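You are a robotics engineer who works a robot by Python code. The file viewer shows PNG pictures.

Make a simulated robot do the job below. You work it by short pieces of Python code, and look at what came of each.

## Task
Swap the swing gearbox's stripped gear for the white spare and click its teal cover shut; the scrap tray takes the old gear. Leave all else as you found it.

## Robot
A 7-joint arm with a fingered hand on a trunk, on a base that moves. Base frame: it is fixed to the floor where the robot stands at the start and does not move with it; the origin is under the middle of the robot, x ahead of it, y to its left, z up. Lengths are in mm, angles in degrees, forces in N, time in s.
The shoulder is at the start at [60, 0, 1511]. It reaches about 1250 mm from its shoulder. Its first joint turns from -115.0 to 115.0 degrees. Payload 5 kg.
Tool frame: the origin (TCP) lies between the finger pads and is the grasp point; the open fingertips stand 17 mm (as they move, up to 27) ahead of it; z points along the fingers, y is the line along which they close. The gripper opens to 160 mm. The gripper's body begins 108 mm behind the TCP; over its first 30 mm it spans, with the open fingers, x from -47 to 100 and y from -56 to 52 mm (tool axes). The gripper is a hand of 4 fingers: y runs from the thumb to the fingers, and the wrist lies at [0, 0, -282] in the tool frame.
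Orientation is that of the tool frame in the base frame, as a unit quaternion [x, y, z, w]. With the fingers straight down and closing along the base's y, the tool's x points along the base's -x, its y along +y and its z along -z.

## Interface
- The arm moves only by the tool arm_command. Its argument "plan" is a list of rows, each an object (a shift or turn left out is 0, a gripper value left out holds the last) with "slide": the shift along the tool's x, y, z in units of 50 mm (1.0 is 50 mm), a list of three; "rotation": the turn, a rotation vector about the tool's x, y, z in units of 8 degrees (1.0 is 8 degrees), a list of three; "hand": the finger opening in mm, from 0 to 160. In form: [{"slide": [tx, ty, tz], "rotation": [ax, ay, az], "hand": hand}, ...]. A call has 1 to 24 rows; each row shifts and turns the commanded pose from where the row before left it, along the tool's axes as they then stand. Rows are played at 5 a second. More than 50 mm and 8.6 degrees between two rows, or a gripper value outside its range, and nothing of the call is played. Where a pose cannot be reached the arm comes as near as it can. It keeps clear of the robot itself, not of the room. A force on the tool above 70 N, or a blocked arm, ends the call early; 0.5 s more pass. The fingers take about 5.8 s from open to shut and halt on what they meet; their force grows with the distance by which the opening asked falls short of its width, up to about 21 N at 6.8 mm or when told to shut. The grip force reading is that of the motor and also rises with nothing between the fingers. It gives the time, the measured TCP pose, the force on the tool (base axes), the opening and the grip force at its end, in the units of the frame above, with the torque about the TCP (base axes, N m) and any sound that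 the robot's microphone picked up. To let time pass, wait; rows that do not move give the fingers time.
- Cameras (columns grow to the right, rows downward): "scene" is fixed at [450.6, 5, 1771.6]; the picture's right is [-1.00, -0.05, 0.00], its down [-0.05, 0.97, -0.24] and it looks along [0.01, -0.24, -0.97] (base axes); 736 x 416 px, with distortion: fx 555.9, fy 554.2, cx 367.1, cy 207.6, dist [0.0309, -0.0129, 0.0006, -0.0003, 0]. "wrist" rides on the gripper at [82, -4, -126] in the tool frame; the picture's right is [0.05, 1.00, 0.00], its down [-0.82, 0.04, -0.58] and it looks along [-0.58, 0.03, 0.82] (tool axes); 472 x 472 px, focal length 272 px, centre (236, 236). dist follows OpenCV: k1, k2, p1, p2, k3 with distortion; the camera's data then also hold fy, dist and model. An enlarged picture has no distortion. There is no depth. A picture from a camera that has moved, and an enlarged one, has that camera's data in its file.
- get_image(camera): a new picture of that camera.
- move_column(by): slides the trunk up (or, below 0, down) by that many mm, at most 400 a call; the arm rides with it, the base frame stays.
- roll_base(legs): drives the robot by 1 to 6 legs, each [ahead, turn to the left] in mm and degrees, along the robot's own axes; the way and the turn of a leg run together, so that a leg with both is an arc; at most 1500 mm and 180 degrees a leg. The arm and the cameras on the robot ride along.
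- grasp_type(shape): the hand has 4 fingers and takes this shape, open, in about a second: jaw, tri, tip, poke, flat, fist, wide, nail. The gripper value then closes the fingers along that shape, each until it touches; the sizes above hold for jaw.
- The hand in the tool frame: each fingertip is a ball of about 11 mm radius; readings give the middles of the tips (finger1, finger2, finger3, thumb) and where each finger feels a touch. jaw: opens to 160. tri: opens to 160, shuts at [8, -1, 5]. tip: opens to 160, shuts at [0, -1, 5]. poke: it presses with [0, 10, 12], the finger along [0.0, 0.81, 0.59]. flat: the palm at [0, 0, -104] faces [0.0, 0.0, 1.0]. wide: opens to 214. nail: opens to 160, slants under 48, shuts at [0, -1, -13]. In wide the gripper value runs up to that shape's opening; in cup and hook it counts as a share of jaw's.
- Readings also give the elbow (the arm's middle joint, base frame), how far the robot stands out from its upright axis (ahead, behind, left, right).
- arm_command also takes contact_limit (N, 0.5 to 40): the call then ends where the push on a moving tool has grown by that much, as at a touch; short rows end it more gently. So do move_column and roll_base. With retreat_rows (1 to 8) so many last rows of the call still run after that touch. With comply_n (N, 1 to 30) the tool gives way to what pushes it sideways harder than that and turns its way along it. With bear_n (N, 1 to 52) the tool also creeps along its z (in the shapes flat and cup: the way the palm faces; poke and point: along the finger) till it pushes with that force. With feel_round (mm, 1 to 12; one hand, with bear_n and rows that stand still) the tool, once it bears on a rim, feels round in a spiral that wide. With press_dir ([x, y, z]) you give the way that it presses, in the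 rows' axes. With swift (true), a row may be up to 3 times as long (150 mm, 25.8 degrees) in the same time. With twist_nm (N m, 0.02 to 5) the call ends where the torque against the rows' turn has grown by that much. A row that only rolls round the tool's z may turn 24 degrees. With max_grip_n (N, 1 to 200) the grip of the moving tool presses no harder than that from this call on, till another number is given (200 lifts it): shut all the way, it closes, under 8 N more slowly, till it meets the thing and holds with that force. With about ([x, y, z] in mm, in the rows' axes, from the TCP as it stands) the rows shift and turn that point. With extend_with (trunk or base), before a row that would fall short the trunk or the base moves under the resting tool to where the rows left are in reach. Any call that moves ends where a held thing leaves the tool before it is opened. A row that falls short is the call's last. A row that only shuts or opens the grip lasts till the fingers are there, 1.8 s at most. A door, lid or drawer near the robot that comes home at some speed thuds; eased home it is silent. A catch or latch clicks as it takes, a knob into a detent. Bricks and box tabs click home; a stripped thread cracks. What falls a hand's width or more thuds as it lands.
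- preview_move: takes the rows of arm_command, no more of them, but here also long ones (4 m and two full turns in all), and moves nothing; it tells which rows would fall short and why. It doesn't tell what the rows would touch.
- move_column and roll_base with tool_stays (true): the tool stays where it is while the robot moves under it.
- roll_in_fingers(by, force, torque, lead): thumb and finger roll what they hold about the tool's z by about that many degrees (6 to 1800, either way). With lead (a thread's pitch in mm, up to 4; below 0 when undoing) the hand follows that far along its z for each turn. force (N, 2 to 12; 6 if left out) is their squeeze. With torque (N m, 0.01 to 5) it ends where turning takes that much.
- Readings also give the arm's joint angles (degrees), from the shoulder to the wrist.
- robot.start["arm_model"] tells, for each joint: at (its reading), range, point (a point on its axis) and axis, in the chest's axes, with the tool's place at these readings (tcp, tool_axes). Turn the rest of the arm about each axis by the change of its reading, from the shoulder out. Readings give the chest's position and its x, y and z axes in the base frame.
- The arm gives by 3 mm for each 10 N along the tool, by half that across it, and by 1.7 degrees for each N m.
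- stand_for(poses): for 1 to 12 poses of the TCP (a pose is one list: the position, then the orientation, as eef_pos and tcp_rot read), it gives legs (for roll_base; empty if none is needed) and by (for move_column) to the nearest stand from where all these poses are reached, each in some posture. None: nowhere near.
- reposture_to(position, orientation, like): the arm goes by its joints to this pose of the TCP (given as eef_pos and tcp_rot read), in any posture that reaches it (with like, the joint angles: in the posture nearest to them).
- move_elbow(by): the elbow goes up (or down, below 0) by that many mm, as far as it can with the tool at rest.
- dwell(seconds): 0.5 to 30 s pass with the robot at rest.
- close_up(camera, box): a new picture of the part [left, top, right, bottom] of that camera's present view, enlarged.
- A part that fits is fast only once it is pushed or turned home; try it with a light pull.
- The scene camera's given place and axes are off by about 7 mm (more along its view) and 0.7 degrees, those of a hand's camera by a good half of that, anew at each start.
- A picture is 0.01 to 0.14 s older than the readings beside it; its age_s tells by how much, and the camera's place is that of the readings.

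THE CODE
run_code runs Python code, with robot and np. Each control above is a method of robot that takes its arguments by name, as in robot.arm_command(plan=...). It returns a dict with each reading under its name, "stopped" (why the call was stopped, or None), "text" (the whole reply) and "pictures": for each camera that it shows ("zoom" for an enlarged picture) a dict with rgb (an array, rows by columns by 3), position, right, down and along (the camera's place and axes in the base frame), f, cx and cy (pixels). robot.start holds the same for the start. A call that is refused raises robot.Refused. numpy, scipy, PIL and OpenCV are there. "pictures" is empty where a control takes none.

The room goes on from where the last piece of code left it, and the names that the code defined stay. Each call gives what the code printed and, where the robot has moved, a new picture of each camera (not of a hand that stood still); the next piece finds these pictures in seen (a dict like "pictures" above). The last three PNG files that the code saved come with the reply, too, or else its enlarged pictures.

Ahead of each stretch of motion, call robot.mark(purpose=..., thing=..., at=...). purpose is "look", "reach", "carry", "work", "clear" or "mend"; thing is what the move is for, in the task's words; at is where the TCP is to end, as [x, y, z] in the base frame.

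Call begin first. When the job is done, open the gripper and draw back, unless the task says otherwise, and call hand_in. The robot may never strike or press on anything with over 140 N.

Request:
begin()

```text
The code runs in /workdir/runs/start0.
t: 0.0
eef_pos: [225.6, -526.5, 1097.3]
tcp_rot: [0.001, 1.0, 0.0, 0.0]
force: [-0.9, -0.3, 1.4]
moment: [-0.01, -0.02, -0.01]
gripper_width: 159.9
finger_force: 0.0
shape: jaw
fingertips: [[30.0, 91.1, 6.7], [0.3, 90.0, 6.2], [-29.7, 89.9, 7.0], [-0.2, -92.6, 4.1]]
joint angles: [83.0, 48.5, 12.3, 118.2, -33.8, 16.7, -132.0]
elbow: [118.9, -392.7, 1811.1]
trunk travel left (down, up): [-866.0, 124.0]
robot x, y, heading: [-1.8, -2.7, 0.1]
stands out: [310.0, 310.0, 350.0, 635.0]
chest position: [0.6, -1.1, 1511.1]
chest axes: [[1.0, 0.0, 0.0], [0.0, 1.0, 0.0002], [0.0, -0.0002, 1.0]]
at 0 s; pictures: scene, wrist
```

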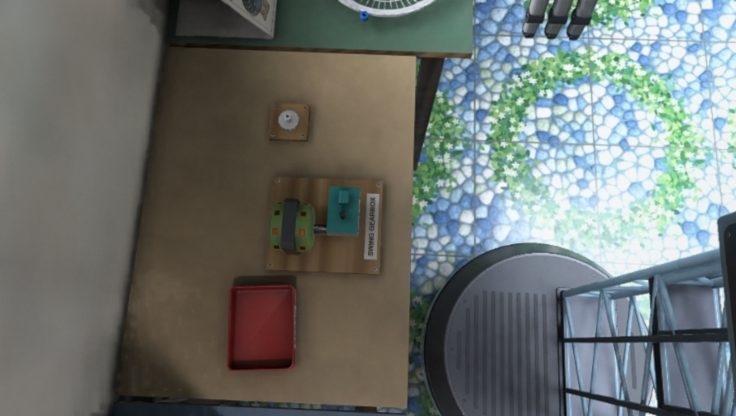

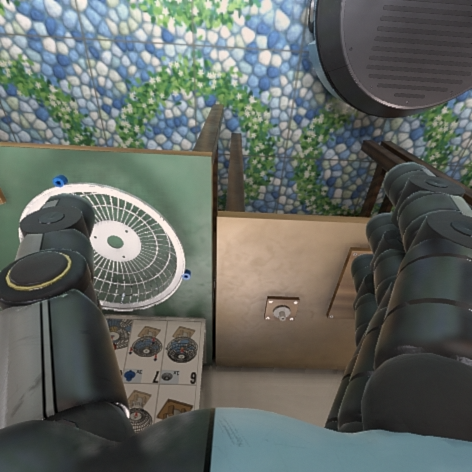

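```python
from PIL import Image
import json
print({k:v for k,v in robot.start.items() if k not in('pictures','text')})
for k,v in robot.start['pictures'].items():
    print(k,{a:b for a,b in v.items() if a!='rgb'})
def cu(cam,box,name):
    r=robot.close_up(camera=cam,box=box)
    p=r['pictures']['zoom']
    Image.fromarray(p['rgb']).save(name)
    return p
z1=cu('scene',[255,165,395,285],'z1.png')
z2=cu('scene',[255,90,325,150],'z2.png')
z3=cu('scene',[310,175,380,245],'z3.png')
print({a:b for a,b in z1.items() if a!='rgb'}, z1['rgb'].shape)
```

```text
{'stopped': None, 't': 0.0, 'eef_pos': [225.6, -526.5, 1097.3], 'tcp_rot': [0.001, 1.0, 0.0, 0.0], 'force': [-0.9, -0.3, 1.4], 'moment': [-0.01, -0.02, -0.01], 'gripper_width': 159.9, 'finger_force': 0.0, 'shape': 'jaw', 'fingertips': [[30.0, 91.1, 6.7], [0.3, 90.0, 6.2], [-29.7, 89.9, 7.0], [-0.2, -92.6, 4.1]], 'joint angles': [83.0, 48.5, 12.3, 118.2, -33.8, 16.7, -132.0], 'elbow': [118.9, -392.7, 1811.1], 'trunk travel left (down, up)': [-866.0, 124.0], 'robot x, y, heading': [-1.8, -2.7, 0.1], 'stands out': [310.0, 310.0, 350.0, 635.0], 'chest position': [0.6, -1.1, 1511.1], 'chest axes': [[1.0, 0.0, 0.0], [0.0, 1.0, 0.0002], [0.0, -0.0002, 1.0]], 'arm_model': {'at': [82.96, 48.46, 12.34, 118.21, -33.84, 16.7, -132.0], 'range': [[-112.0, 112.0], [-18.0, 155.0], [-147.0, 147.0], [2.0, 147.0], [-164.0, 164.0], [-115.0, 115.0], [-172.0, 172.0]], 'point': [[60.0, 0.3, -99.9], [60.0, 0.3, 0.1], [73.7, -110.9, 99.4], [118.4, -397.1, 299.6], [159.3, -466.4, 168.7], [226.2, -526.7, -131.5], [226.2, -526.7, -201.5]], 'axis': [[0.0, -0.0002, -1.0], [0.9925, 0.1226, 0.0], [0.0918, -0.7428, 0.6632], [0.9521, 0.2605, 0.16], [0.2136, -0.1924, -0.9578], [0.669, 0.7432, -0.0002], [-0.0001, -0.0001, -1.0]], 'slides': [False, False,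 False, False, False, False, False], 'tcp': [226.2, -526.7, -413.2], 'tool_axes': [[-1.0, -0.0001, 0.0001], [-0.0001, 1.0, -0.0001], [-0.0001, -0.0001, -1.0]]}}
scene {'position': array([ 450.6,    5. , 1771.6]), 'right': array([-0.9987, -0.0516,  0.    ]), 'down': array([-0.0501,  0.9692, -0.2412]), 'along': array([ 0.0125, -0.2409, -0.9705]), 'f': 555.9, 'cx': 367.1, 'cy': 207.6, 'fy': 554.2, 'dist': array([ 0.0309, -0.0129,  0.0006, -0.0003,  0.    ]), 'model': 'radial', 'age_s': 0.109}
wrist {'position': array([ 143.5, -531.1, 1223.4]), 'right': array([-5.160e-02,  9.987e-01, -4.000e-04]), 'down': array([0.8156, 0.0424, 0.577 ]), 'along': array([ 0.5763,  0.0295, -0.8167]), 'f': 271.6, 'cx': 236.0, 'cy': 236.0, 'age_s': 0.081}
{'position': array([ 450.6,    5. , 1771.6]), 'right': array([-0.9987, -0.0516,  0.    ]), 'down': array([-0.0501,  0.9692, -0.2412]), 'along': array([ 0.0125, -0.2409, -0.9705]), 'f': 1922.9, 'cx': 513.2, 'cy': 147.7, 'age_s': 0.109} (416, 736, 3)
at 0 s; pictures: z1.png, z2.png, z3.png
```

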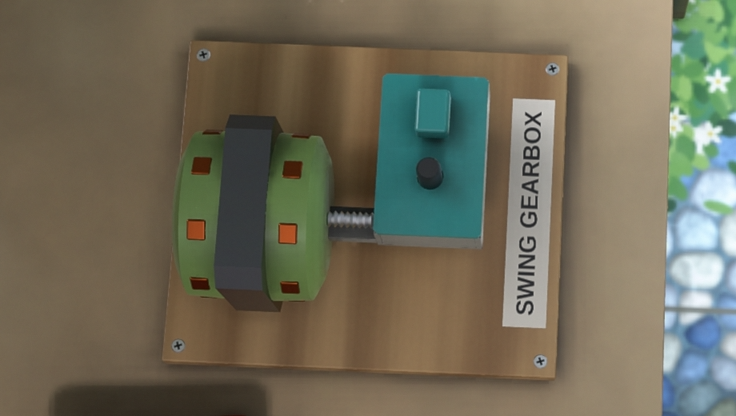

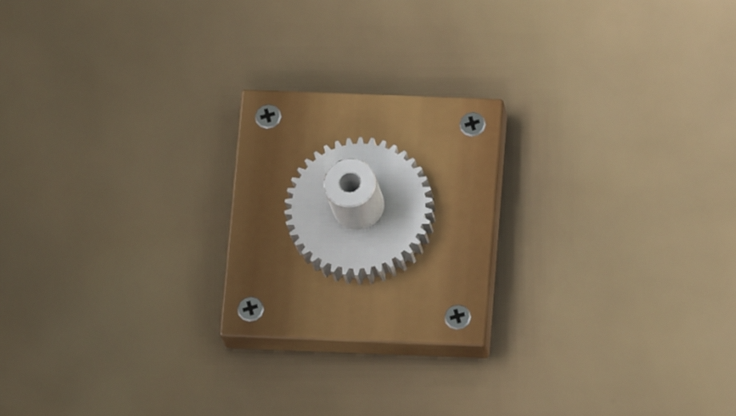

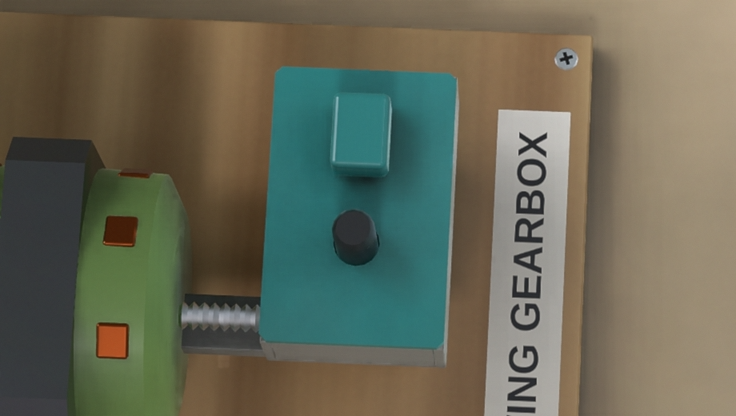

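```python
w1=cu('wrist',[240,240,380,380],'w1.png')
w2=cu('wrist',[90,300,220,430],'w2.png')
z4=cu('scene',[160,0,480,110],'z4.png')
```

```text
at 0 s; pictures: w1.png, w2.png, z4.png
```

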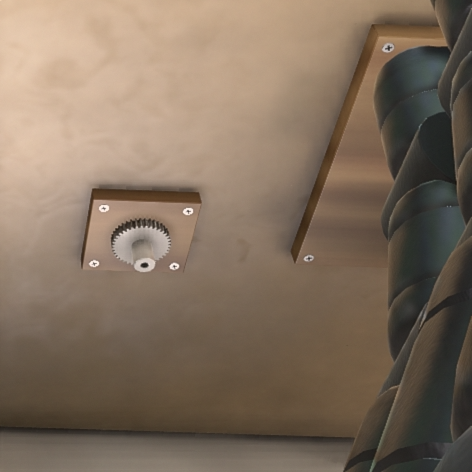

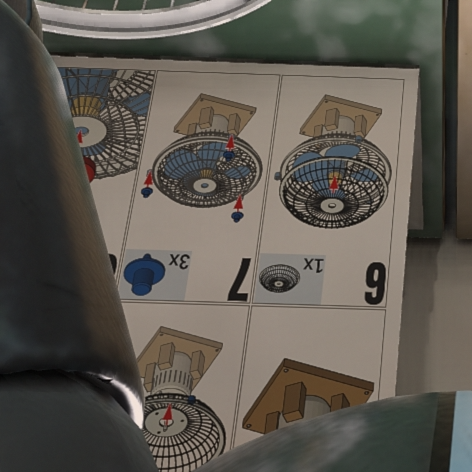

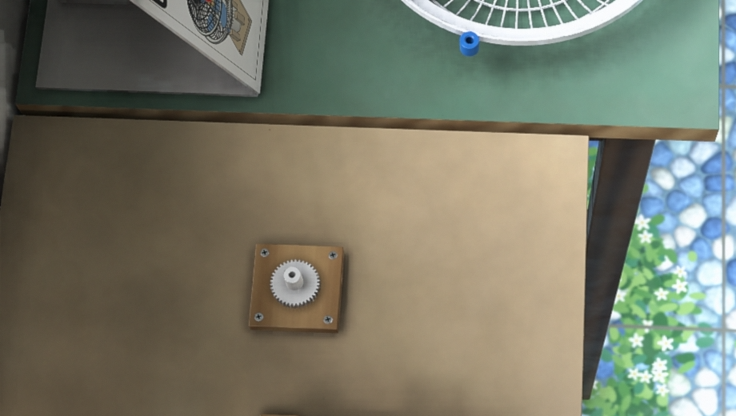

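```python
import cv2
from scipy.spatial.transform import Rotation as Rot
np.set_printoptions(precision=2,suppress=True)
def ray(p,u,v):
    if 'dist' in p:
        K=np.array([[p['f'],0,p['cx']],[0,p['fy'],p['cy']],[0,0,1]])
        x,y=cv2.undistortPoints(np.array([[[u,v]]],float),K,np.array(p['dist'])).ravel()
    else:
        x=(u-p['cx'])/p['f'];y=(v-p['cy'])/p['f']
    d=np.array(p['along'])+x*np.array(p['right'])+y*np.array(p['down'])
    return np.array(p['position'],float),d/np.linalg.norm(d)
def tri(*obs):
    A=np.zeros((3,3));b=np.zeros(3);rs=[]
    for p,u,v in obs:
        o,d=ray(p,u,v);M=np.eye(3)-np.outer(d,d);A+=M;b+=M@o;rs.append((o,M))
    X=np.linalg.solve(A,b)
    return X,[round(float(np.linalg.norm(M@(X-o))),2) for o,M in rs]
def atz(p,u,v,z):
    o,d=ray(p,u,v);return o+d*(z-o[2])/d[2]
def proj(p,X):
    d=np.array(X,float)-p['position'];z=d@p['along']
    return np.array([p['cx']+p['f']*(d@p['right'])/z,p['cy']+p['f']*(d@p['down'])/z])
for a,b in [((268,116),(94,264)),((472,124),(103,208)),((250,309),(174,266)),((457,317),(188,211)),((350,182),(144.5,265))]:
    print(tri((z2,*a),(w1,*b)))
for a,b in [((203,54),(308,258)),((552,69),(388,47))]:
    print(tri((z1,*a),(w1,*b)))
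S=robot.start['pictures']['scene'];W=robot.start['pictures']['wrist']
print(tri((S,415.5,57),(W,218,216)))
```

```text
(array([ 647.23, -424.21,  819.71]), [9.99, 9.99])
(array([ 592.76, -424.94,  818.31]), [9.77, 9.77])
(array([ 647.59, -369.14,  818.8 ]), [10.07, 10.07])
(array([ 592.84, -369.46,  818.21]), [9.78, 9.78])
(array([ 620.01, -397.02,  840.78]), [9.69, 9.69])
(array([ 632.08, -280.82,  820.69]), [10.2, 10.2])
(array([ 451.87, -281.14,  817.66]), [9.25, 9.25])
(array([ 389.97, -544.65,  805.83]), [7.71, 7.71])
at 0 s; pictures: none, as the robot has not moved
```

```python
def crop(p,box,name,s=4,gamma=1.0):
    im=Image.fromarray(p['rgb']).crop(box)
    im=im.resize((im.width*s,im.height*s),Image.BICUBIC)
    a=np.array(im)/255.
    Image.fromarray((a**gamma*255).astype(np.uint8)).save(name)
z5=cu('scene',[330,186,356,226],'z5.png')
a=z5['rgb']/255.;Image.fromarray((a**0.6*255).astype(np.uint8)).save('z5.png')
z6=cu('scene',[215,275,310,380],'z6.png')
z7=cu('scene',[315,218,365,245],'z7.png')
```

```text
at 0 s; pictures: z5.png, z6.png, z7.png
```

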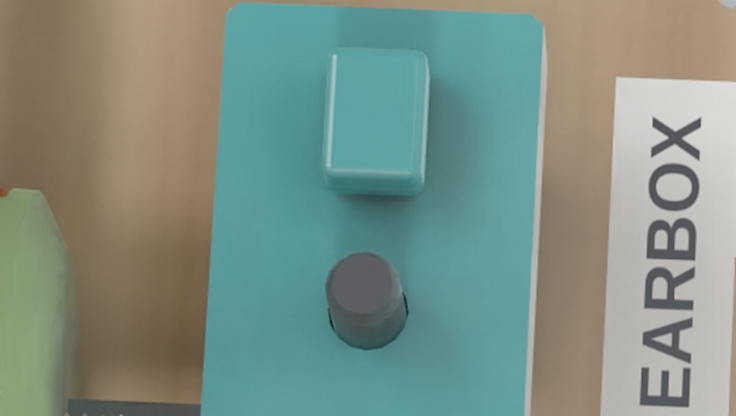

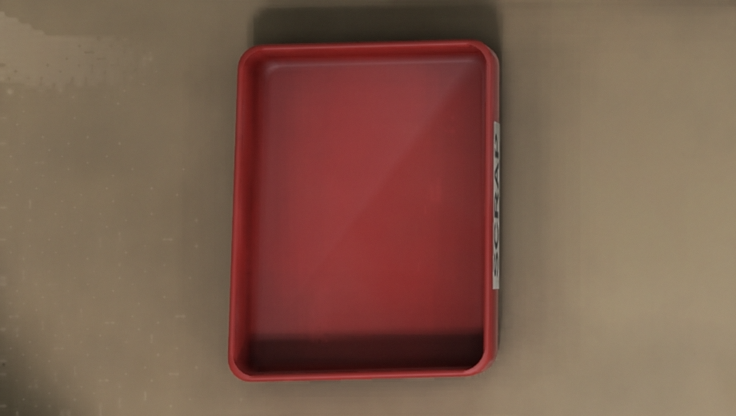

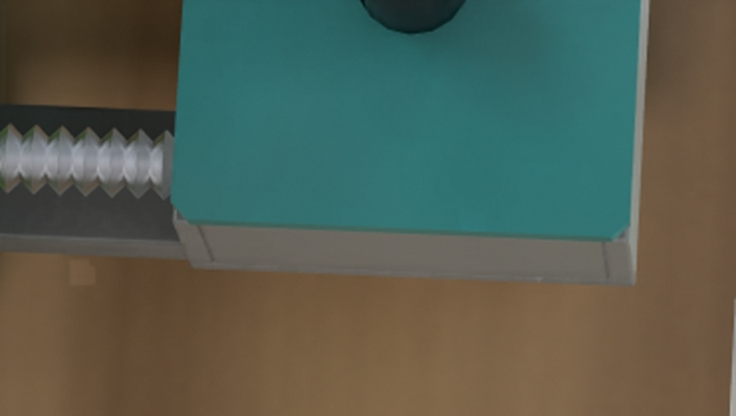

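```python
last=dict(robot.start)
def Rd(yaw):
    return Rot.from_euler('z',yaw,degrees=True)*Rot.from_quat([0,1,0,0])
def cur():
    return np.array(last['eef_pos'],float),Rot.from_quat(last['tcp_rot'])
def rows_to(wps,start=None,step=45,astep=8):
    # wps: list of (pos,R,hand[,step])
    p,R=start if start is not None else cur()
    rows=[]
    for w in wps:
        p1=np.array(w[0],float);R1=w[1];h=w[2] if len(w)>2 else None
        st=w[3] if len(w)>3 else step
        rv=(R.inv()*R1).as_rotvec()
        n=max(1,int(np.ceil(max(np.linalg.norm(p1-p)/st,np.degrees(np.linalg.norm(rv))/astep))))
        for i in range(n):
            Ri=R*Rot.from_rotvec(rv*i/n)
            row={'slide':[float(x) for x in Ri.inv().apply((p1-p)/n)/50],'rotation':[float(x) for x in np.degrees(rv)/n/8]}
            if h is not None: row['hand']=float(h)
            rows.append(row)
        p,R=p1,R1
    return rows
print(robot.preview_move(plan=rows_to([([440,-290,1010],Rd(45),60),([503,-245,950],Rd(90),40),([503,-245,880],Rd(90),40)]))['text'])
print(robot.preview_move(plan=rows_to([([503,-245,950],Rd(-90),40),([503,-245,880],Rd(-90),40)]))['text'])
AM=robot.start['arm_model']
def fk(q):
    R=Rot.identity();t=np.zeros(3);pts=[]
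    for i in range(7):
        a=np.array(AM['axis'][i]);p=np.array(AM['point'][i]);pts.append(R.apply(p)+t)
        Ri=Rot.from_rotvec(a/np.linalg.norm(a)*np.radians(q[i]-AM['at'][i]))
        t=t+R.apply(p-Ri.apply(p));R=R*Ri
    return R.apply(AM['tcp'])+t,R*Rot.from_matrix(np.array(AM['tool_axes']).T),pts
def track(q,wps,chest=np.array([0,0,1511.]),n=30):
    q=np.array(q,float)
    for p1,R1 in wps:
        p0,R0,_=fk(q);rv=(R1*R0.inv()).as_rotvec()
        for k in range(1,n+1):
            pt=p0+(np.array(p1)-chest-p0)*k/n;Rt=Rot.from_rotvec(rv*k/n)*R0
            for it in range(3):
                p,R,_=fk(q);e=np.r_[(pt-p)/300,(Rt*R.inv()).as_rotvec()]
                J=np.zeros((6,7))
                for j in range(7):
                    dq=q.copy();dq[j]+=0.01;pp,RR,_=fk(dq);J[:,j]=np.r_[(pp-p)/300,(RR*R.inv()).as_rotvec()]/0.01
                q+=np.linalg.pinv(J)@e
        print(np.array(p1),q)
    return q
track(AM['at'],[([440,-290,1010],Rd(45)),([503,-245,950],Rd(90)),([503,-245,880],Rd(90)),([620,-397,850],Rd(90))])
track(AM['at'],[([503,-245,950],Rd(-90)),([503,-245,880],Rd(-90))])
for z in (850,865,880): print(z,atz(z5,377,110,z),atz(z5,362,285,z))
```

```text
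every row is in reach
fingertips at the last pose, as now bent (base frame): [[413.0, -275.0, 873.0], [413.0, -245.0, 873.0], [413.0, -215.0, 873.0], [595.0, -245.0, 876.0]]
every row is in reach
fingertips at the last pose, as now bent (base frame): [[593.0, -215.0, 873.0], [593.0, -245.0, 873.0], [593.0, -275.0, 873.0], [411.0, -245.0, 876.0]]
[ 440 -290 1010] [  36.88   56.2    -0.53  124.28  -42.97   -0.66 -129.2 ]
[ 503 -245  950] [  28.09   63.79   -0.94  116.68  -61.13   -0.97 -147.38]
[ 503 -245  880] [  23.57   72.26   -5.6   111.09  -58.61   -6.26 -146.82]
[ 620 -397  850] [  52.02   83.51   23.58   81.42  -58.07   27.92 -174.39]
[ 503 -245  950] [ 29.24  63.78   0.28 116.69  27.8   -0.54 -56.91]
[ 503 -245  880] [ 30.6   72.03   1.69 111.09  27.25  -3.51 -57.28]
850 [ 503.25 -241.26  850.  ] [ 503.88 -211.39  850.  ]
865 [ 502.4  -237.25  865.  ] [ 503.01 -207.87  865.  ]
880 [ 501.54 -233.24  880.  ] [ 502.14 -204.35  880.  ]
at 0 s; pictures: scene, wrist
```

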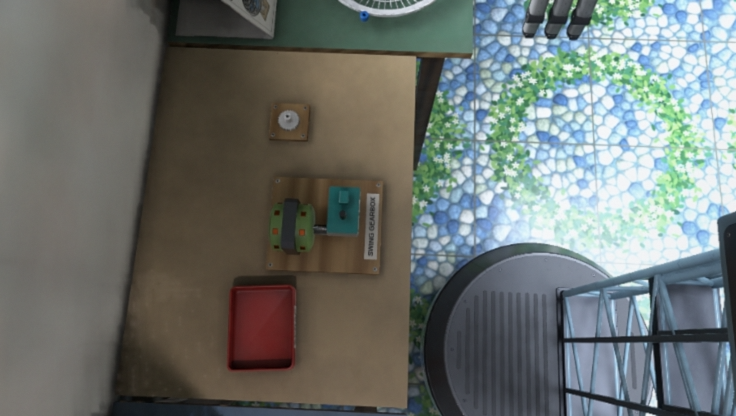

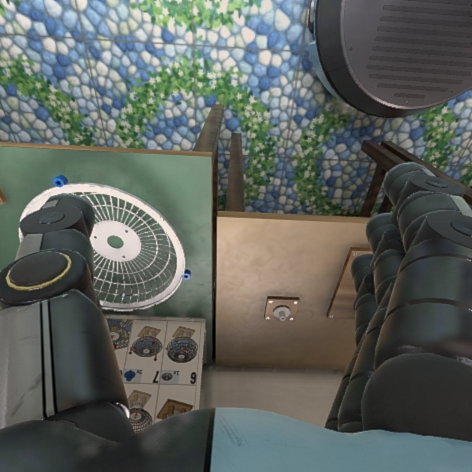

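```python
log=[]
def rep(r):
    global last
    last=r;log.append(r)
    print(r['text'])
    return r
def go(wps,step=45,extra=[],**kw):
    return rep(robot.arm_command(plan=rows_to(wps,step=step)+extra,**kw))
views=[]
def snap(box,name):
    p=cu('wrist',box,name) if box is not None else robot.get_image(camera='wrist')['pictures']['wrist']
    p['tcp']=cur()
    return p
w1['tcp']=cur();W['tcp']=cur()
robot.mark(purpose='reach',thing='teal cover',at=[503,-243,880])
rep(robot.grasp_type(shape='tip'))
go([([440,-295,1000],Rd(50),70)])
A0=snap(None,'')
```

```text
t: 0.9
eef_pos: [225.6, -526.4, 1097.3]
tcp_rot: [0.001, 1.0, 0.0, 0.0]
force: [0.2, -0.9, 0.3]
moment: [0.0, -0.01, 0.01]
gripper_width: 159.9
finger_force: 0.0
shape: tip
fingertips: [[30.4, 123.4, -13.9], [0.3, 90.0, 6.2], [-30.2, 122.9, -13.6], [0.5, -92.4, 3.8]]
joint angles: [83.0, 48.5, 12.4, 118.2, -33.8, 16.7, -132.0]
elbow: [117.7, -398.2, 1812.5]
trunk travel left (down, up): [-866.0, 124.0]
robot x, y, heading: [-1.8, -2.7, 0.1]
stands out: [310.0, 310.0, 350.0, 636.0]
chest position: [0.6, -1.1, 1511.1]
chest axes: [[1.0, 0.0, 0.0], [0.0, 1.0, 0.0002], [0.0, -0.0002, 1.0]]
t: 3.8
eef_pos: [443.1, -292.1, 1001.4]
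tcp_rot: [-0.422, 0.906, -0.002, -0.002]
force: [-0.9, 0.1, 0.3]
moment: [-0.01, 0.05, 0.04]
gripper_width: 70.3
finger_force: 0.1
shape: tip
fingertips: [[29.3, 123.5, -13.1], [0.4, 45.0, 6.0], [-29.6, 122.9, -13.6], [0.3, -48.2, 3.8]]
joint angles: [36.1, 57.2, -1.1, 123.4, -47.7, -1.0, -129.0]
elbow: [416.2, -262.4, 1747.5]
joints allow a turn about the tool's z of: [360.0, -160.0]
trunk travel left (down, up): [-866.0, 124.0]
robot x, y, heading: [-1.8, -2.7, 0.1]
stands out: [526.0, 310.0, 350.0, 382.0]
chest position: [0.9, -0.7, 1511.1]
chest axes: [[1.0, 0.0001, -0.0002], [-0.0001, 1.0, -0.0001], [0.0002, 0.0001, 1.0]]
at 4 s; pictures: scene, wrist
```

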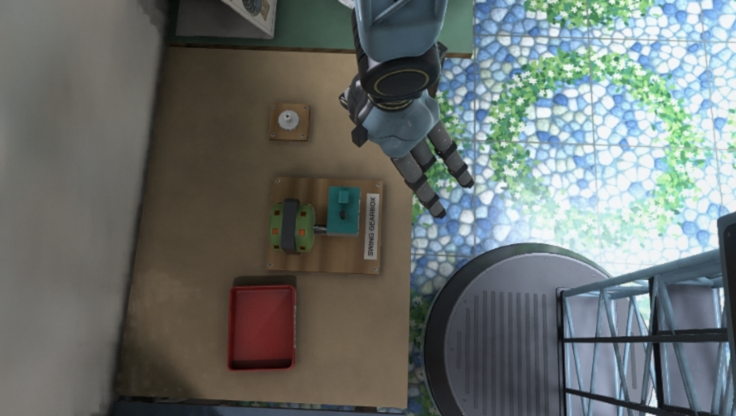

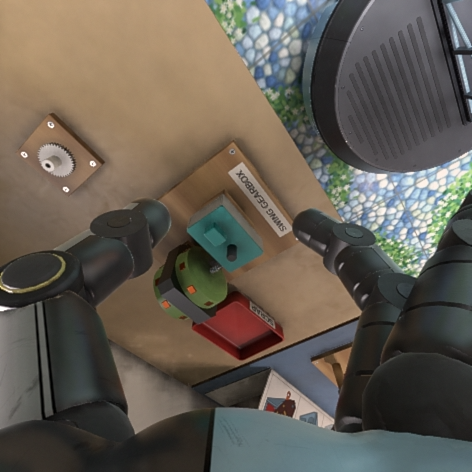

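```python
A1=snap([180,185,270,275],'a1.png')
A2=snap([14,108,110,200],'a2.png')
A3=snap([140,135,320,330],'a3.png')
```

```text
at 4 s; pictures: a1.png, a2.png, a3.png
```

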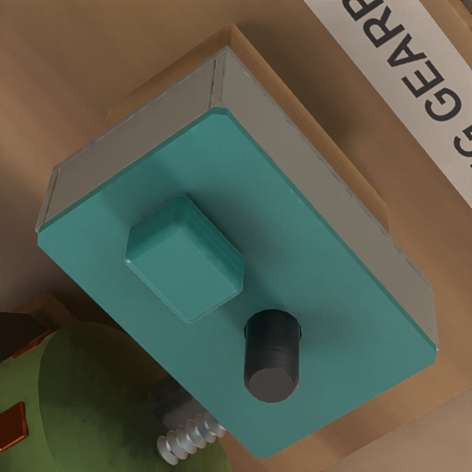

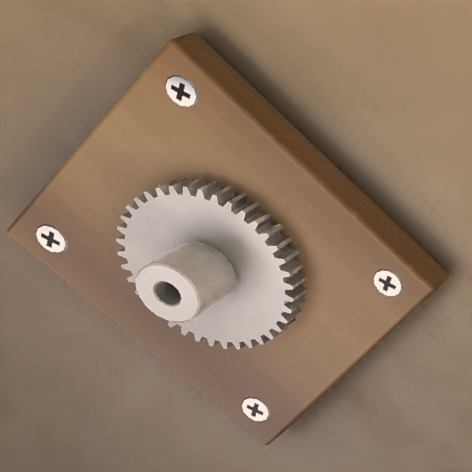

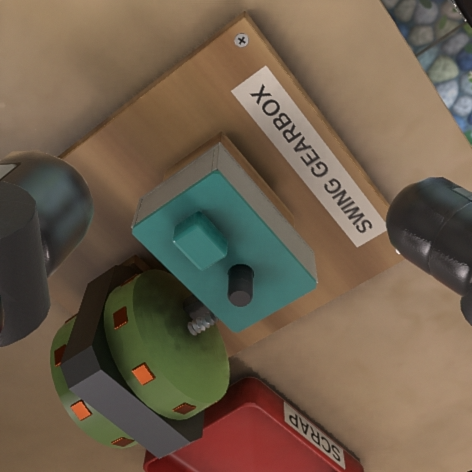

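```python
from scipy.optimize import least_squares
OBS=[]
def ob(p,**pts):
    for k,(u,v) in pts.items(): OBS.append((p,k,u,v))
ob(z2,s_pm=(268,116),s_mm=(472,124),s_pp=(250,309),s_mp=(457,317),hub=(350,182))
ob(w1,s_pm=(94,264),s_mm=(103,208),s_pp=(174,266),s_mp=(188,211),hub=(144.5,265),b_mm=(388,47),b_pm=(308,258))
ob(z1,b_pm=(203,54),b_mm=(552,69))
ob(A2,s_mm=(181,91),s_pm=(51,239),s_mp=(387,283),s_pp=(255,409),hub=(167,293))
ob(A3,b_mm=(241,40))
ob(A1,knob=(270,385),c_mm=(219,108),c_pm=(35,240),c_mp=(439,358),c_pp=(262,463),blk=(180,277))
ob(z3,c_pm=(276,66),c_mm=(457,73),c_mp=(444,347),c_pp=(259,338))
ob(z5,knob=(362,284),blk=(378,108))
CAL={'w':np.zeros(6),'s':np.zeros(6)}
def corr(p,cal=None,dv=None):
    cal=cal or CAL
    q=dict(p)
    if 'tcp' in p:
        R=p['tcp'][1];c=cal['w']
        dR=R*Rot.from_rotvec(np.radians(c[3:]))*R.inv();dt=R.apply(c[:3])
        if dv is not None: dR=Rot.from_rotvec(np.radians(dv[3:]))*dR;dt=dt+dv[:3]
    else:
        c=cal['s'];dR=Rot.from_rotvec(np.radians(c[3:]));dt=c[:3]
    q['position']=np.array(p['position'])+dt
    for k in('right','down','along'): q[k]=dR.apply(np.array(p[k],float))
    return q
PTS={}
def ba(flat=[],verbose=True):
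    names=[n for n in dict.fromkeys(o[1] for o in OBS) if sum(o[1]==n for o in OBS)>1]
    vk=list(dict.fromkeys(tuple(o[0]['tcp'][0]) for o in OBS if 'tcp' in o[0]))
    X0=[tri(*[(o[0],o[2],o[3]) for o in OBS if o[1]==n])[0] for n in names]
    nv=len(vk);obs=[o for o in OBS if o[1] in names]
    def f(x):
        cal={'w':x[:6],'s':x[6:12]};dv=x[12:12+6*nv].reshape(-1,6);P=dict(zip(names,x[12+6*nv:].reshape(-1,3)))
        r=[];cache={}
        for p,k,u,v in obs:
            if id(p) not in cache: cache[id(p)]=corr(p,cal,dv[vk.index(tuple(p['tcp'][0]))] if 'tcp' in p else None)
            r+=list((proj(cache[id(p)],P[k])-[u+.5,v+.5])/(1.0 if k[:2] in('s_','b_') else 2.0))
        r+=list(x[:3]/3)+list(x[3:6]/.35)+list(x[6:9]/7)+list(x[9:12]/.7)
        r+=list((dv/[.3,.3,.3,.07,.07,.07]).ravel())
        for g in flat:
            zs=np.array([P[n][2] for n in names if n.startswith(g)]);r+=list((zs-zs.mean())/.1)
        return np.array(r)
    s=least_squares(f,np.r_[np.zeros(12+6*nv),np.ravel(X0)])
    x=s.x;CAL['w']=x[:6];CAL['s']=x[6:12]
    sd=np.sqrt(np.diag(np.linalg.inv(s.jac.T@s.jac)))
    PTS.update(dict(zip(names,x[12+6*nv:].reshape(-1,3))))
    if verbose:
        print('cost',s.cost,CAL,'sd',sd[:6]);print(x[12:12+6*nv].reshape(-1,6))
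        for n,e in zip(names,sd[12+6*nv:].reshape(-1,3)): print(n,PTS[n],e)
        rr=s.fun[:2*len(obs)].reshape(-1,2)
        print([(o[1],r.round(1)) for o,r in zip(obs,rr) if abs(r).max()>2])
ba(flat=['s_','b_','c_'])
```

```text
cost 6.568266388231043 {'w': array([ 1.48,  0.96,  0.88,  0.19,  0.79, -0.16]), 's': array([ 3.93, -1.62,  4.74, -0.15, -0.42,  0.03])} sd [2.03 2.43 2.89 0.18 0.18 0.27]
[[-0.    0.01 -0.04  0.    0.03  0.01]
 [-0.   -0.01  0.03 -0.01 -0.    0.  ]]
s_pm [ 656.9  -427.97  805.56] [4.13 3.12 4.26]
s_mm [ 600.84 -428.41  805.53] [3.73 2.92 4.26]
s_pp [ 656.51 -371.86  805.54] [4.07 2.93 4.26]
s_mp [ 600.51 -372.23  805.54] [3.66 2.71 4.26]
hub [ 628.56 -400.13  828.3 ] [3.89 2.92 4.21]
b_mm [ 455.56 -282.92  807.65] [2.65 2.02 4.29]
b_pm [ 639.75 -282.09  807.66] [3.9  2.73 4.29]
knob [ 512.29 -207.4   889.41] [2.85 2.18 3.76]
c_mm [ 486.42 -258.79  871.05] [2.72 2.09 3.82]
c_pm [ 538.06 -257.72  871.06] [3.05 2.27 3.82]
c_mp [ 485.92 -178.96  871.05] [2.72 2.16 3.82]
c_pp [ 537.6  -178.25  871.06] [3.05 2.33 3.82]
blk [ 512.09 -237.88  884.28] [2.86 2.16 3.8 ]
[]
at 4 s; pictures: none, as the robot has not moved
```

```python
robot.mark(purpose='reach',thing='teal cover',at=[512,-238,888])
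go([([508,-240,950],Rd(90),42),([511,-238,925],Rd(90),42)])
B0=snap(None,'')
B1=snap([160,150,310,300],'b1.png')
```

```text
t: 6.3
eef_pos: [509.8, -240.1, 924.6]
tcp_rot: [0.708, -0.706, -0.002, -0.004]
force: [0.5, 0.1, -0.9]
moment: [0.02, 0.03, -0.01]
gripper_width: 42.8
finger_force: 0.1
shape: tip
fingertips: [[30.4, 125.1, -15.1], [-0.4, 32.3, 6.3], [-29.9, 125.6, -14.8], [-0.7, -33.7, 4.2]]
joint angles: [26.5, 66.7, -2.0, 114.4, -64.7, -2.6, -142.8]
elbow: [483.3, -215.1, 1666.6]
joints allow a turn about the tool's z of: [360.0, -50.0]
trunk travel left (down, up): [-866.0, 124.0]
robot x, y, heading: [-1.8, -2.7, 0.1]
stands out: [595.0, 310.0, 350.0, 350.0]
chest position: [0.8, -1.0, 1511.1]
chest axes: [[1.0, 0.0, -0.0002], [0.0, 1.0, 0.0001], [0.0002, -0.0001, 1.0]]
at 6 s; pictures: scene, wrist, b1.png
```

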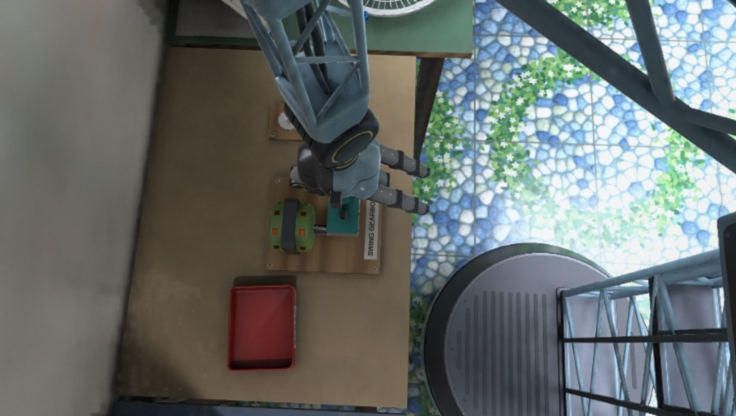

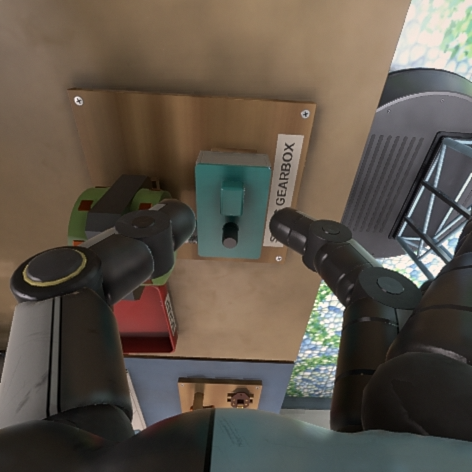

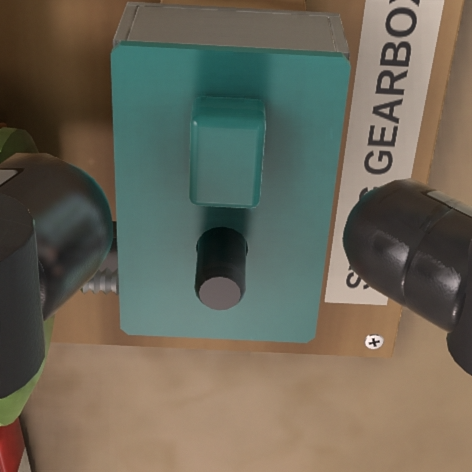

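```python
B2=snap([40,65,120,145],'b2.png')
B3=snap([260,80,340,160],'b3.png')
B4=snap([192,170,272,250],'b4.png')
```

```text
at 6 s; pictures: b2.png, b3.png, b4.png
```

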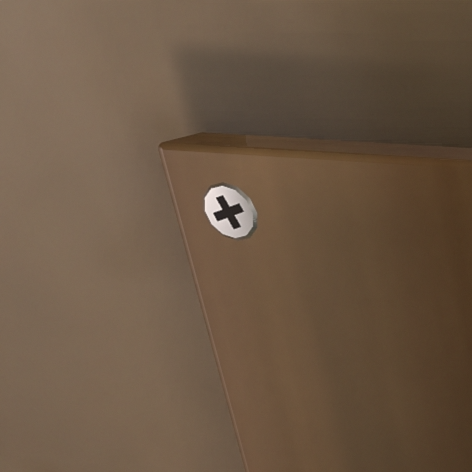

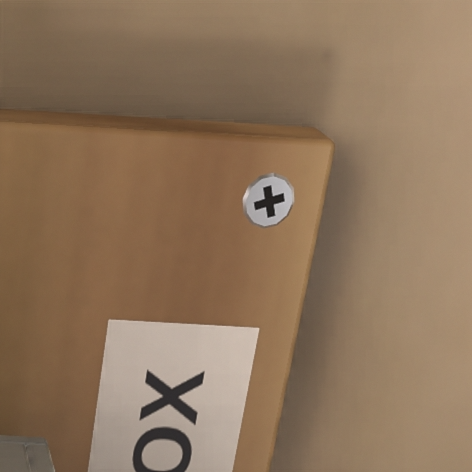

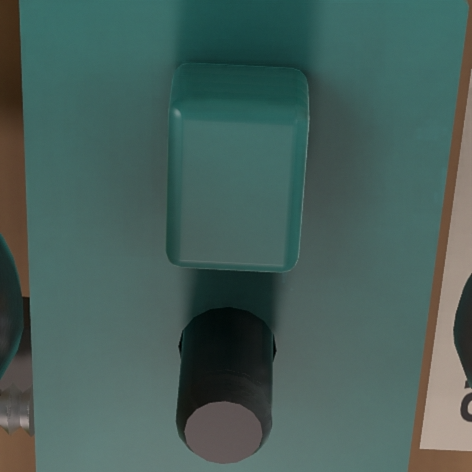

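```python
ob(B2,b_pm=(228,211));ob(B3,b_mm=(269,201));ob(B1,b_mp=(373.5,341.5),c_pm=(111,43),c_mm=(350,56),c_mp=(315,343),c_pp=(121,335))
ob(z1,b_mp=(540,361))
ob(B4,knob=(223,432),blk=(235,193))
ba(flat=['s_','b_','c_'])
zc=PTS['c_mm'][2]
for uv in[(174,63),(308,68)]: print('blk base',atz(corr(B4),*uv,zc))
for uv in[(166,266),(297,272)]: print('blk top far',atz(corr(B4),*uv,PTS['blk'][2]-1))
for uv in[(179,346),(276,350),(228,308)]: print('hole',atz(corr(B4),*uv,zc))
p,R=cur()
for t in last['fingertips']: print(proj(corr(B1),p+R.apply(t)),proj(B1,p+R.apply(t)))
print(B1['position']-p, B4['position']-p, R.apply([82,-4,-126]))
```

```text
cost 9.839344861433478 {'w': array([ 2.06,  2.63,  0.46,  0.18,  0.81, -0.15]), 's': array([ 4.16, -3.73,  2.41, -0.11, -0.26,  0.02])} sd [1.47 1.29 2.84 0.16 0.15 0.22]
[[ 0.01  0.02 -0.02  0.01  0.01  0.01]
 [-0.03 -0.01  0.11 -0.   -0.01  0.  ]
 [ 0.01 -0.   -0.09 -0.02 -0.01 -0.  ]]
s_pm [ 653.06 -426.8   808.53] [2.02 1.96 3.35]
s_mm [ 597.41 -427.25  808.52] [1.79 1.78 3.35]
s_pp [ 652.69 -371.1   808.52] [1.94 1.81 3.35]
s_mp [ 597.09 -371.48  808.52] [1.7  1.63 3.35]
hub [ 624.99 -399.18  831.07] [1.92 1.82 3.42]
b_mm [ 453.01 -282.83  810.9 ] [1.05 1.03 3.35]
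b_pm [ 635.97 -281.77  810.9 ] [1.79 1.56 3.35]
knob [ 509.58 -207.81  891.82] [1.16 1.07 3.15]
c_mm [ 484.08 -258.91  873.3 ] [1.11 1.07 3.19]
c_pm [ 535.32 -258.18  873.3 ] [1.3  1.2  3.19]
c_mp [ 483.34 -179.49  873.31] [1.11 1.04 3.19]
c_pp [ 534.84 -178.79  873.32] [1.31 1.18 3.19]
blk [ 509.56 -238.07  886.63] [1.17 1.09 3.18]
b_mp [ 452.11 -129.85  810.91] [1.08 1.12 3.35]
[]
blk base [ 517.59 -247.61  873.3 ]
blk base [ 501.78 -247.96  873.3 ]
blk top far [ 517.35 -227.15  885.63]
blk top far [ 501.75 -227.3   885.63]
hole [ 515.81 -207.72  873.3 ]
hole [ 502.97 -207.89  873.3 ]
hole [ 509.63 -214.03  873.3 ]
[1080.52  181.41] [1104.64  152.96]
[397.05 247.54] [412.34 224.69]
[884.42 465.54] [900.2  441.47]
[ 35.44 237.47] [ 49.11 215.62]
[  3.7 -82.5 126.1] [  3.7 -82.5 126.1] [  3.88 -83.06 125.31]
at 6 s; pictures: none, as the robot has not moved
```

```python
def sphere_outline(p,C,r):
    d=C-p['position'];L=np.linalg.norm(d);d/=L
    a=np.cross(d,[1,0,0]);a/=np.linalg.norm(a);b=np.cross(d,a)
    c=C-d*r*r/L;rr=r*np.sqrt(1-(r/L)**2)
    return [c+rr*(np.cos(t)*a+np.sin(t)*b) for t in np.linspace(0,2*np.pi,60)]
def overlay(p,curves,name,s=2,gamma=0.7):
    a=((p['rgb']/255.)**gamma*255).astype(np.uint8)
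    a=cv2.resize(a,None,fx=s,fy=s,interpolation=cv2.INTER_CUBIC)
    for cam,pts,col in curves:
        uv=np.array([proj(cam,X) for X in pts])*s-.5
        cv2.polylines(a,[np.round(uv*16).astype(np.int32)],False,col,1,cv2.LINE_AA,4)
    Image.fromarray(a).save(name)
B5=snap([135,180,215,260],'b5.png');B6=snap([255,190,335,270],'b6.png')
for Z,n in((B5,'b5.png'),(B6,'b6.png')):
    cs=[]
    for i in(1,3):
        C=p+R.apply(last['fingertips'][i])
        cs+=[(corr(Z),sphere_outline(corr(Z),C,11),(0,255,0)),(Z,sphere_outline(Z,C,11),(255,0,0))]
    overlay(Z,cs,n)
r=robot.get_image(camera='wrist');print(r['text'])
```

```text
taken
at 6 s; pictures: b5.png, b6.png
```

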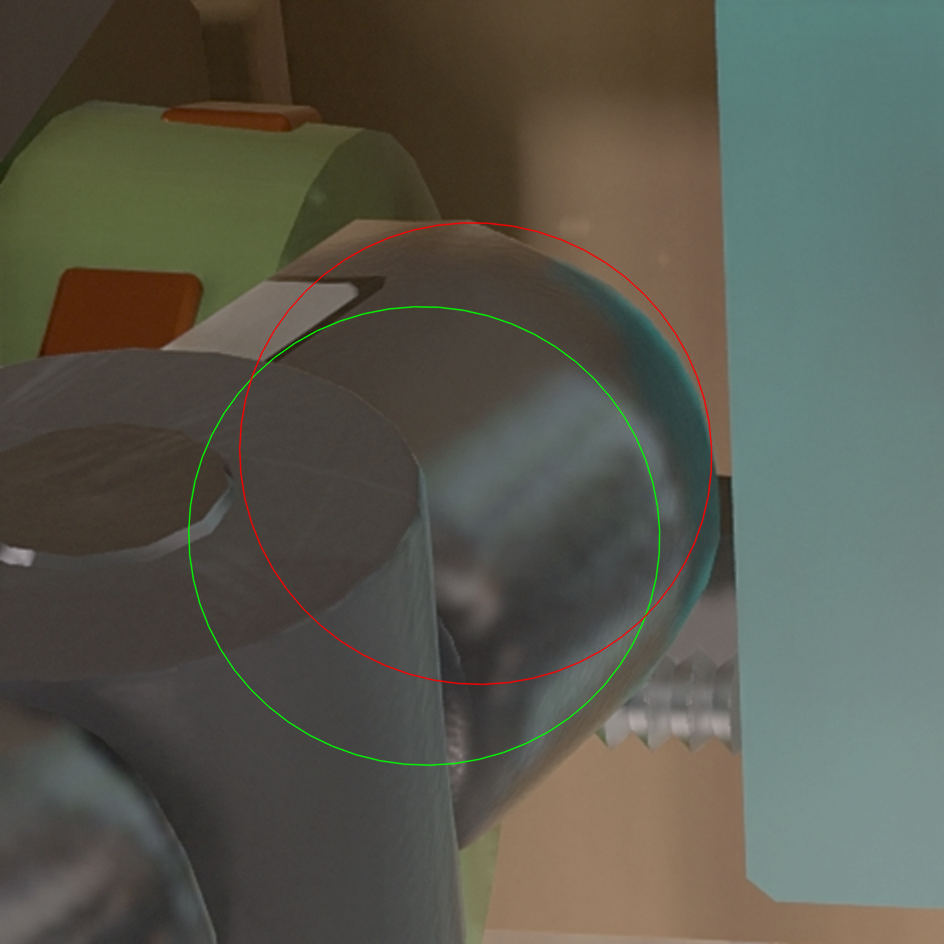

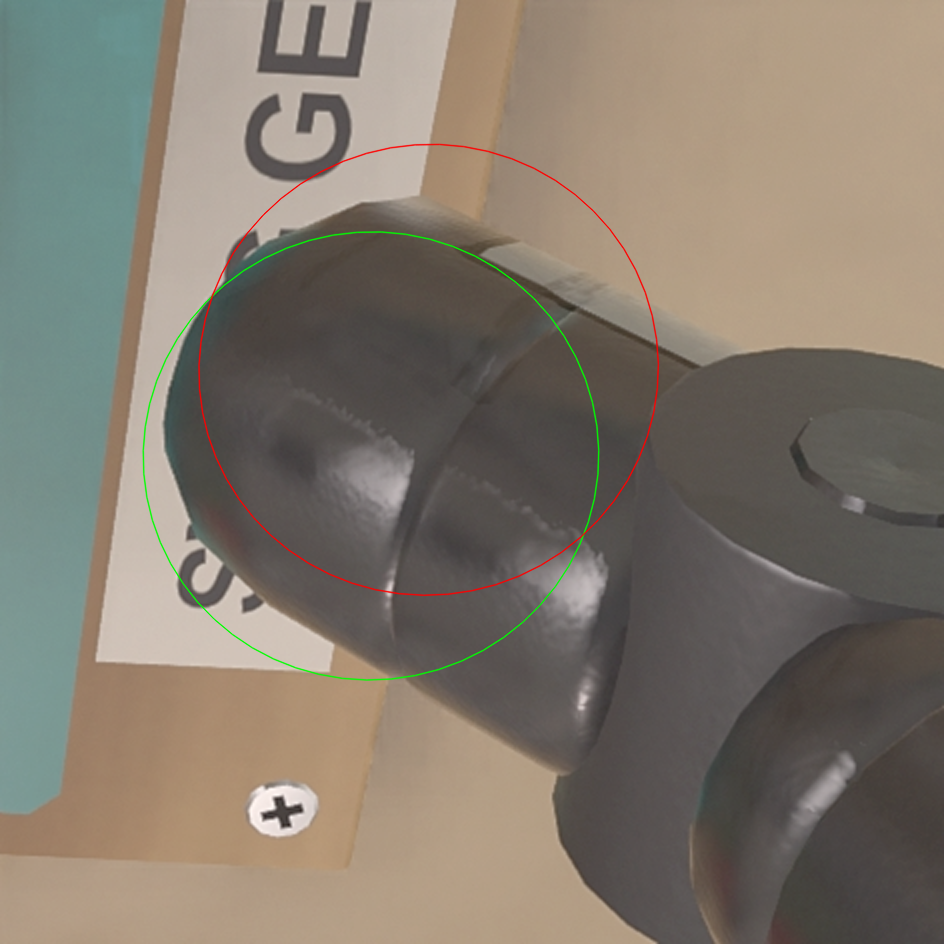

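```python
TIPS=[(B6,np.array([0,32.0,6.3]),196.5,212.5),(B5,np.array([-0.3,-33.8,4.0]),222.5,246.5)]
def ba(flat=[],verbose=True,show=None):
    names=[n for n in dict.fromkeys(o[1] for o in OBS) if sum(o[1]==n for o in OBS)>1]
    vk=list(dict.fromkeys(tuple(o[0]['tcp'][0]) for o in OBS if 'tcp' in o[0]))
    X0=[tri(*[(corr(o[0]),o[2],o[3]) for o in OBS if o[1]==n])[0] for n in names]
    nv=len(vk);obs=[o for o in OBS if o[1] in names]
    def f(x):
        cal={'w':x[:6],'s':x[6:12]};dv=x[12:12+6*nv].reshape(-1,6);P=dict(zip(names,x[12+6*nv:].reshape(-1,3)))
        r=[];cache={}
        for p,k,u,v in obs:
            if id(p) not in cache: cache[id(p)]=corr(p,cal,dv[vk.index(tuple(p['tcp'][0]))] if 'tcp' in p else None)
            r+=list((proj(cache[id(p)],P[k])-[u+.5,v+.5])/(1.0 if k[:2] in('s_','b_') else 2.0))
        r+=list(x[:3]/2.5)+list(x[3:6]/.45)+list(x[6:9]/7)+list(x[9:12]/.7)
        r+=list((dv/[.3,.3,.3,.1,.1,.1]).ravel())
        for p,t,u,v in TIPS:
            r+=list((proj(corr(p,cal),p['tcp'][0]+p['tcp'][1].apply(t))-[u,v])/7)
        for g in flat:
            zs=np.array([P[n][2] for n in names if n.startswith(g)]);r+=list((zs-zs.mean())/.1)
        return np.array(r)
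    s=least_squares(f,np.r_[CAL['w'],CAL['s'],np.zeros(6*nv),np.ravel(X0)])
    x=s.x;CAL['w']=x[:6];CAL['s']=x[6:12]
    sd=np.sqrt(np.diag(np.linalg.inv(s.jac.T@s.jac)))
    PTS.update(dict(zip(names,x[12+6*nv:].reshape(-1,3))))
    if verbose:
        print('cost',s.cost,CAL,'sd',sd[:6]);print(x[12:12+6*nv].reshape(-1,6))
        for n,e in zip(names,sd[12+6*nv:].reshape(-1,3)): print(n,PTS[n],e)
        rr=s.fun[:2*len(obs)].reshape(-1,2)
        print([(o[1],r.round(1)) for o,r in zip(obs,rr) if abs(r).max()>2])
ba(flat=['s_','b_','c_'])
for Z in (W,A0,B0):
    p,R=Z['tcp'];print(R.inv().apply(Z['position']-p),R.inv().apply(Z['along']).round(4).tolist(),R.inv().apply(Z['right']).round(4).tolist())
```

```text
cost 9.857175563792273 {'w': array([ 0.71,  1.22, -0.31,  0.1 ,  0.84, -0.35]), 's': array([ 4.73, -3.94,  3.46, -0.05, -0.23,  0.22])} sd [0.94 0.66 1.26 0.16 0.15 0.22]
[[ 0.04  0.03 -0.01  0.03 -0.    0.02]
 [-0.11  0.05  0.16  0.02  0.01  0.02]
 [ 0.05 -0.08 -0.15 -0.07 -0.04 -0.01]]
s_pm [ 654.77 -425.4   808.68] [1.58 1.4  1.8 ]
s_mm [ 599.13 -426.06  808.67] [1.39 1.24 1.8 ]
s_pp [ 654.23 -369.69  808.67] [1.44 1.35 1.8 ]
s_mp [ 598.64 -370.27  808.68] [1.24 1.17 1.8 ]
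hub [ 626.63 -397.9   831.26] [1.47 1.31 1.95]
b_mm [ 454.07 -282.04  811.32] [0.69 0.78 1.63]
b_pm [ 637.17 -280.4   811.32] [1.25 1.26 1.63]
knob [ 510.52 -206.88  892.51] [0.64 0.95 1.44]
c_mm [ 485.19 -258.05  873.94] [0.65 0.84 1.48]
c_pm [ 536.42 -257.15  873.94] [0.76 0.96 1.48]
c_mp [ 484.19 -178.63  873.95] [0.68 0.99 1.48]
c_pp [ 535.68 -177.78  873.96] [0.77 1.12 1.48]
blk [ 510.6  -237.12  887.33] [0.63 0.9  1.48]
b_mp [ 452.72 -129.06  811.32] [0.82 1.15 1.63]
[]
[  82.09   -4.76 -126.1 ] [-0.5762, 0.0307, 0.8167] [0.0536, 0.9986, 0.0004]
[  81.78   -4.15 -125.76] [-0.5776, 0.0299, 0.8158] [0.0535, 0.9985, 0.0013]
[  81.44   -3.83 -126.78] [-0.5762, 0.0301, 0.8168] [0.0532, 0.9986, 0.0007]
at 6 s; pictures: none, as the robot has not moved
```

```python
YAW=90.7
robot.mark(purpose='reach',thing='teal cover',at=[510,-236.5,891])
go([([510.1,-236.3,897],Rd(YAW),27,15)])
C1=snap([170,160,310,300],'c1.png')
```

```text
t: 7.5
eef_pos: [509.1, -237.3, 898.0]
tcp_rot: [0.711, -0.703, 0.0, 0.002]
force: [0.0, -0.6, 0.0]
moment: [0.0, 0.01, -0.03]
gripper_width: 26.4
finger_force: 0.0
shape: tip
fingertips: [[29.9, 124.1, -14.3], [-0.2, 18.3, 5.3], [-29.7, 123.8, -14.3], [0.2, -25.7, 3.2]]
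joint angles: [23.3, 70.1, -4.5, 112.4, -61.7, -4.7, -143.9]
elbow: [504.3, -194.3, 1641.8]
joints allow a turn about the tool's z of: [360.0, -70.0]
trunk travel left (down, up): [-866.0, 124.0]
robot x, y, heading: [-1.8, -2.7, 0.1]
stands out: [604.0, 310.0, 350.0, 350.0]
chest position: [0.9, -0.6, 1511.2]
chest axes: [[1.0, 0.0, -0.0002], [0.0, 1.0, -0.0001], [0.0002, 0.0001, 1.0]]
at 7 s; pictures: scene, wrist, c1.png
```

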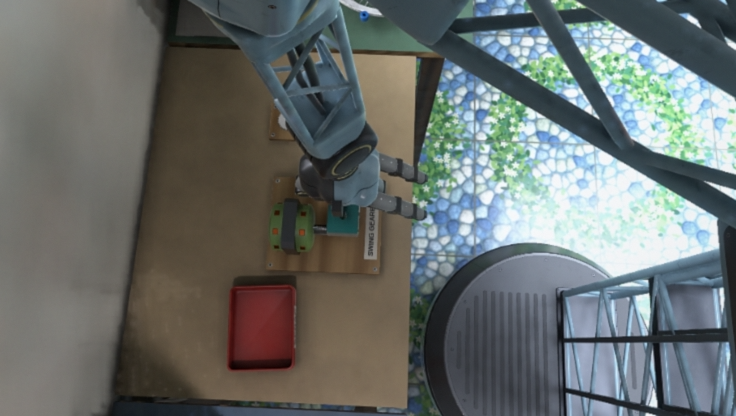

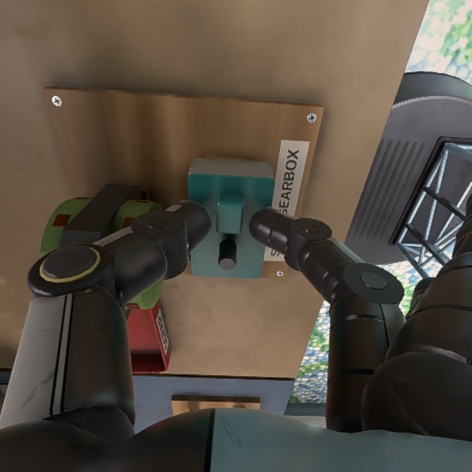

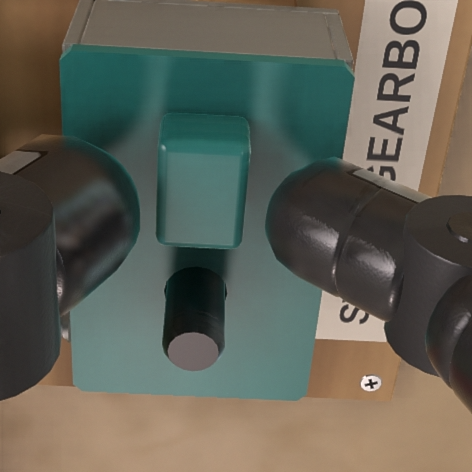

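```python
def screw_center(Z,uv,r=14):
    g=Z['rgb'].astype(float).mean(2);u,v=int(round(uv[0])),int(round(uv[1]))
    for it in range(3):
        sub=g[v-r:v+r+1,u-r:u+r+1];yy,xx=np.mgrid[-r:r+1,-r:r+1];m=(xx**2+yy**2<=r*r)
        lo,hi=np.percentile(sub[m],3),np.percentile(sub[m],90)
        w=((sub<lo+.3*(hi-lo))&m).astype(np.uint8)
        n,lab,st,ce=cv2.connectedComponentsWithStats(w)
        k=1+np.argmin([np.hypot(*(ce[i]-r))-0.05*st[i,4] for i in range(1,n)])
        uu,vv=u-r+ce[k][0],v-r+ce[k][1];u,v=int(round(uu)),int(round(vv))
    return uu,vv
def zoom_at(X,half,name):
    Z0=snap(None,'');u,v=proj(corr(Z0),X)
    u=min(max(u,half),472-half);v=min(max(v,half),472-half)
    return snap([int(u-half),int(v-half),int(u-half)+2*half,int(v-half)+2*half],name)
def add_screws(names):
    tiles=[]
    for n in names:
        Z=zoom_at(PTS[n],45,'/tmp/t.png');uv=proj(corr(Z),PTS[n]);c=screw_center(Z,uv,24)
        print(n,uv,np.array(c));ob(Z,**{n:c})
        t=Z['rgb'].copy();cv2.circle(t,(int(round(c[0])),int(round(c[1]))),2,(255,0,0),-1)
        tiles.append(cv2.getRectSubPix(t,(120,120),(float(c[0]),float(c[1]))))
    Image.fromarray(np.hstack(tiles)).save('screws.png')
add_screws(['b_pm','b_mm','b_mp'])
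ob(C1,knob=(193,351),blk=(201,195))
ba(flat=['s_','b_','c_'])
C2=snap([170,160,310,300],'c2.png')
```

```text
b_pm [236.77 238.09] [240.74 247.53]
b_mm [241.14 236.02] [240.93 246.75]
b_mp [236.91 238.39] [236.28 245.36]
cost 12.949323006017874 {'w': array([ 0.86,  1.15, -0.42,  0.08,  0.83, -0.41]), 's': array([ 5.18, -3.81,  4.17, -0.02, -0.18,  0.24])} sd [0.93 0.65 1.25 0.16 0.14 0.21]
[[ 0.05  0.03 -0.01  0.03  0.    0.01]
 [-0.12  0.11  0.18  0.06  0.01  0.03]
 [ 0.02  0.1  -0.17  0.03 -0.02 -0.03]
 [ 0.04 -0.23 -0.   -0.12 -0.03  0.03]]
s_pm [ 654.58 -424.78  808.88] [1.46 1.34 1.72]
s_mm [ 598.96 -425.5   808.86] [1.29 1.18 1.72]
s_pp [ 654.02 -369.09  808.87] [1.31 1.29 1.72]
s_mp [ 598.44 -369.73  808.87] [1.13 1.12 1.72]
hub [ 626.46 -397.35  831.43] [1.37 1.26 1.89]
b_mm [ 453.84 -281.58  811.56] [0.61 0.71 1.51]
b_pm [ 636.88 -279.84  811.56] [1.1  1.18 1.52]
knob [ 510.3  -206.42  892.65] [0.55 0.88 1.37]
c_mm [ 484.99 -257.67  874.03] [0.59 0.79 1.41]
c_pm [ 536.25 -256.73  874.03] [0.68 0.9  1.41]
c_mp [ 483.93 -178.15  874.04] [0.62 0.91 1.41]
c_pp [ 535.46 -177.26  874.05] [0.69 1.03 1.41]
blk [ 510.46 -236.72  887.2 ] [0.55 0.84 1.4 ]
b_mp [ 452.37 -128.44  811.57] [0.69 1.02 1.52]
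[]
at 7 s; pictures: t.png, screws.png, c2.png
```

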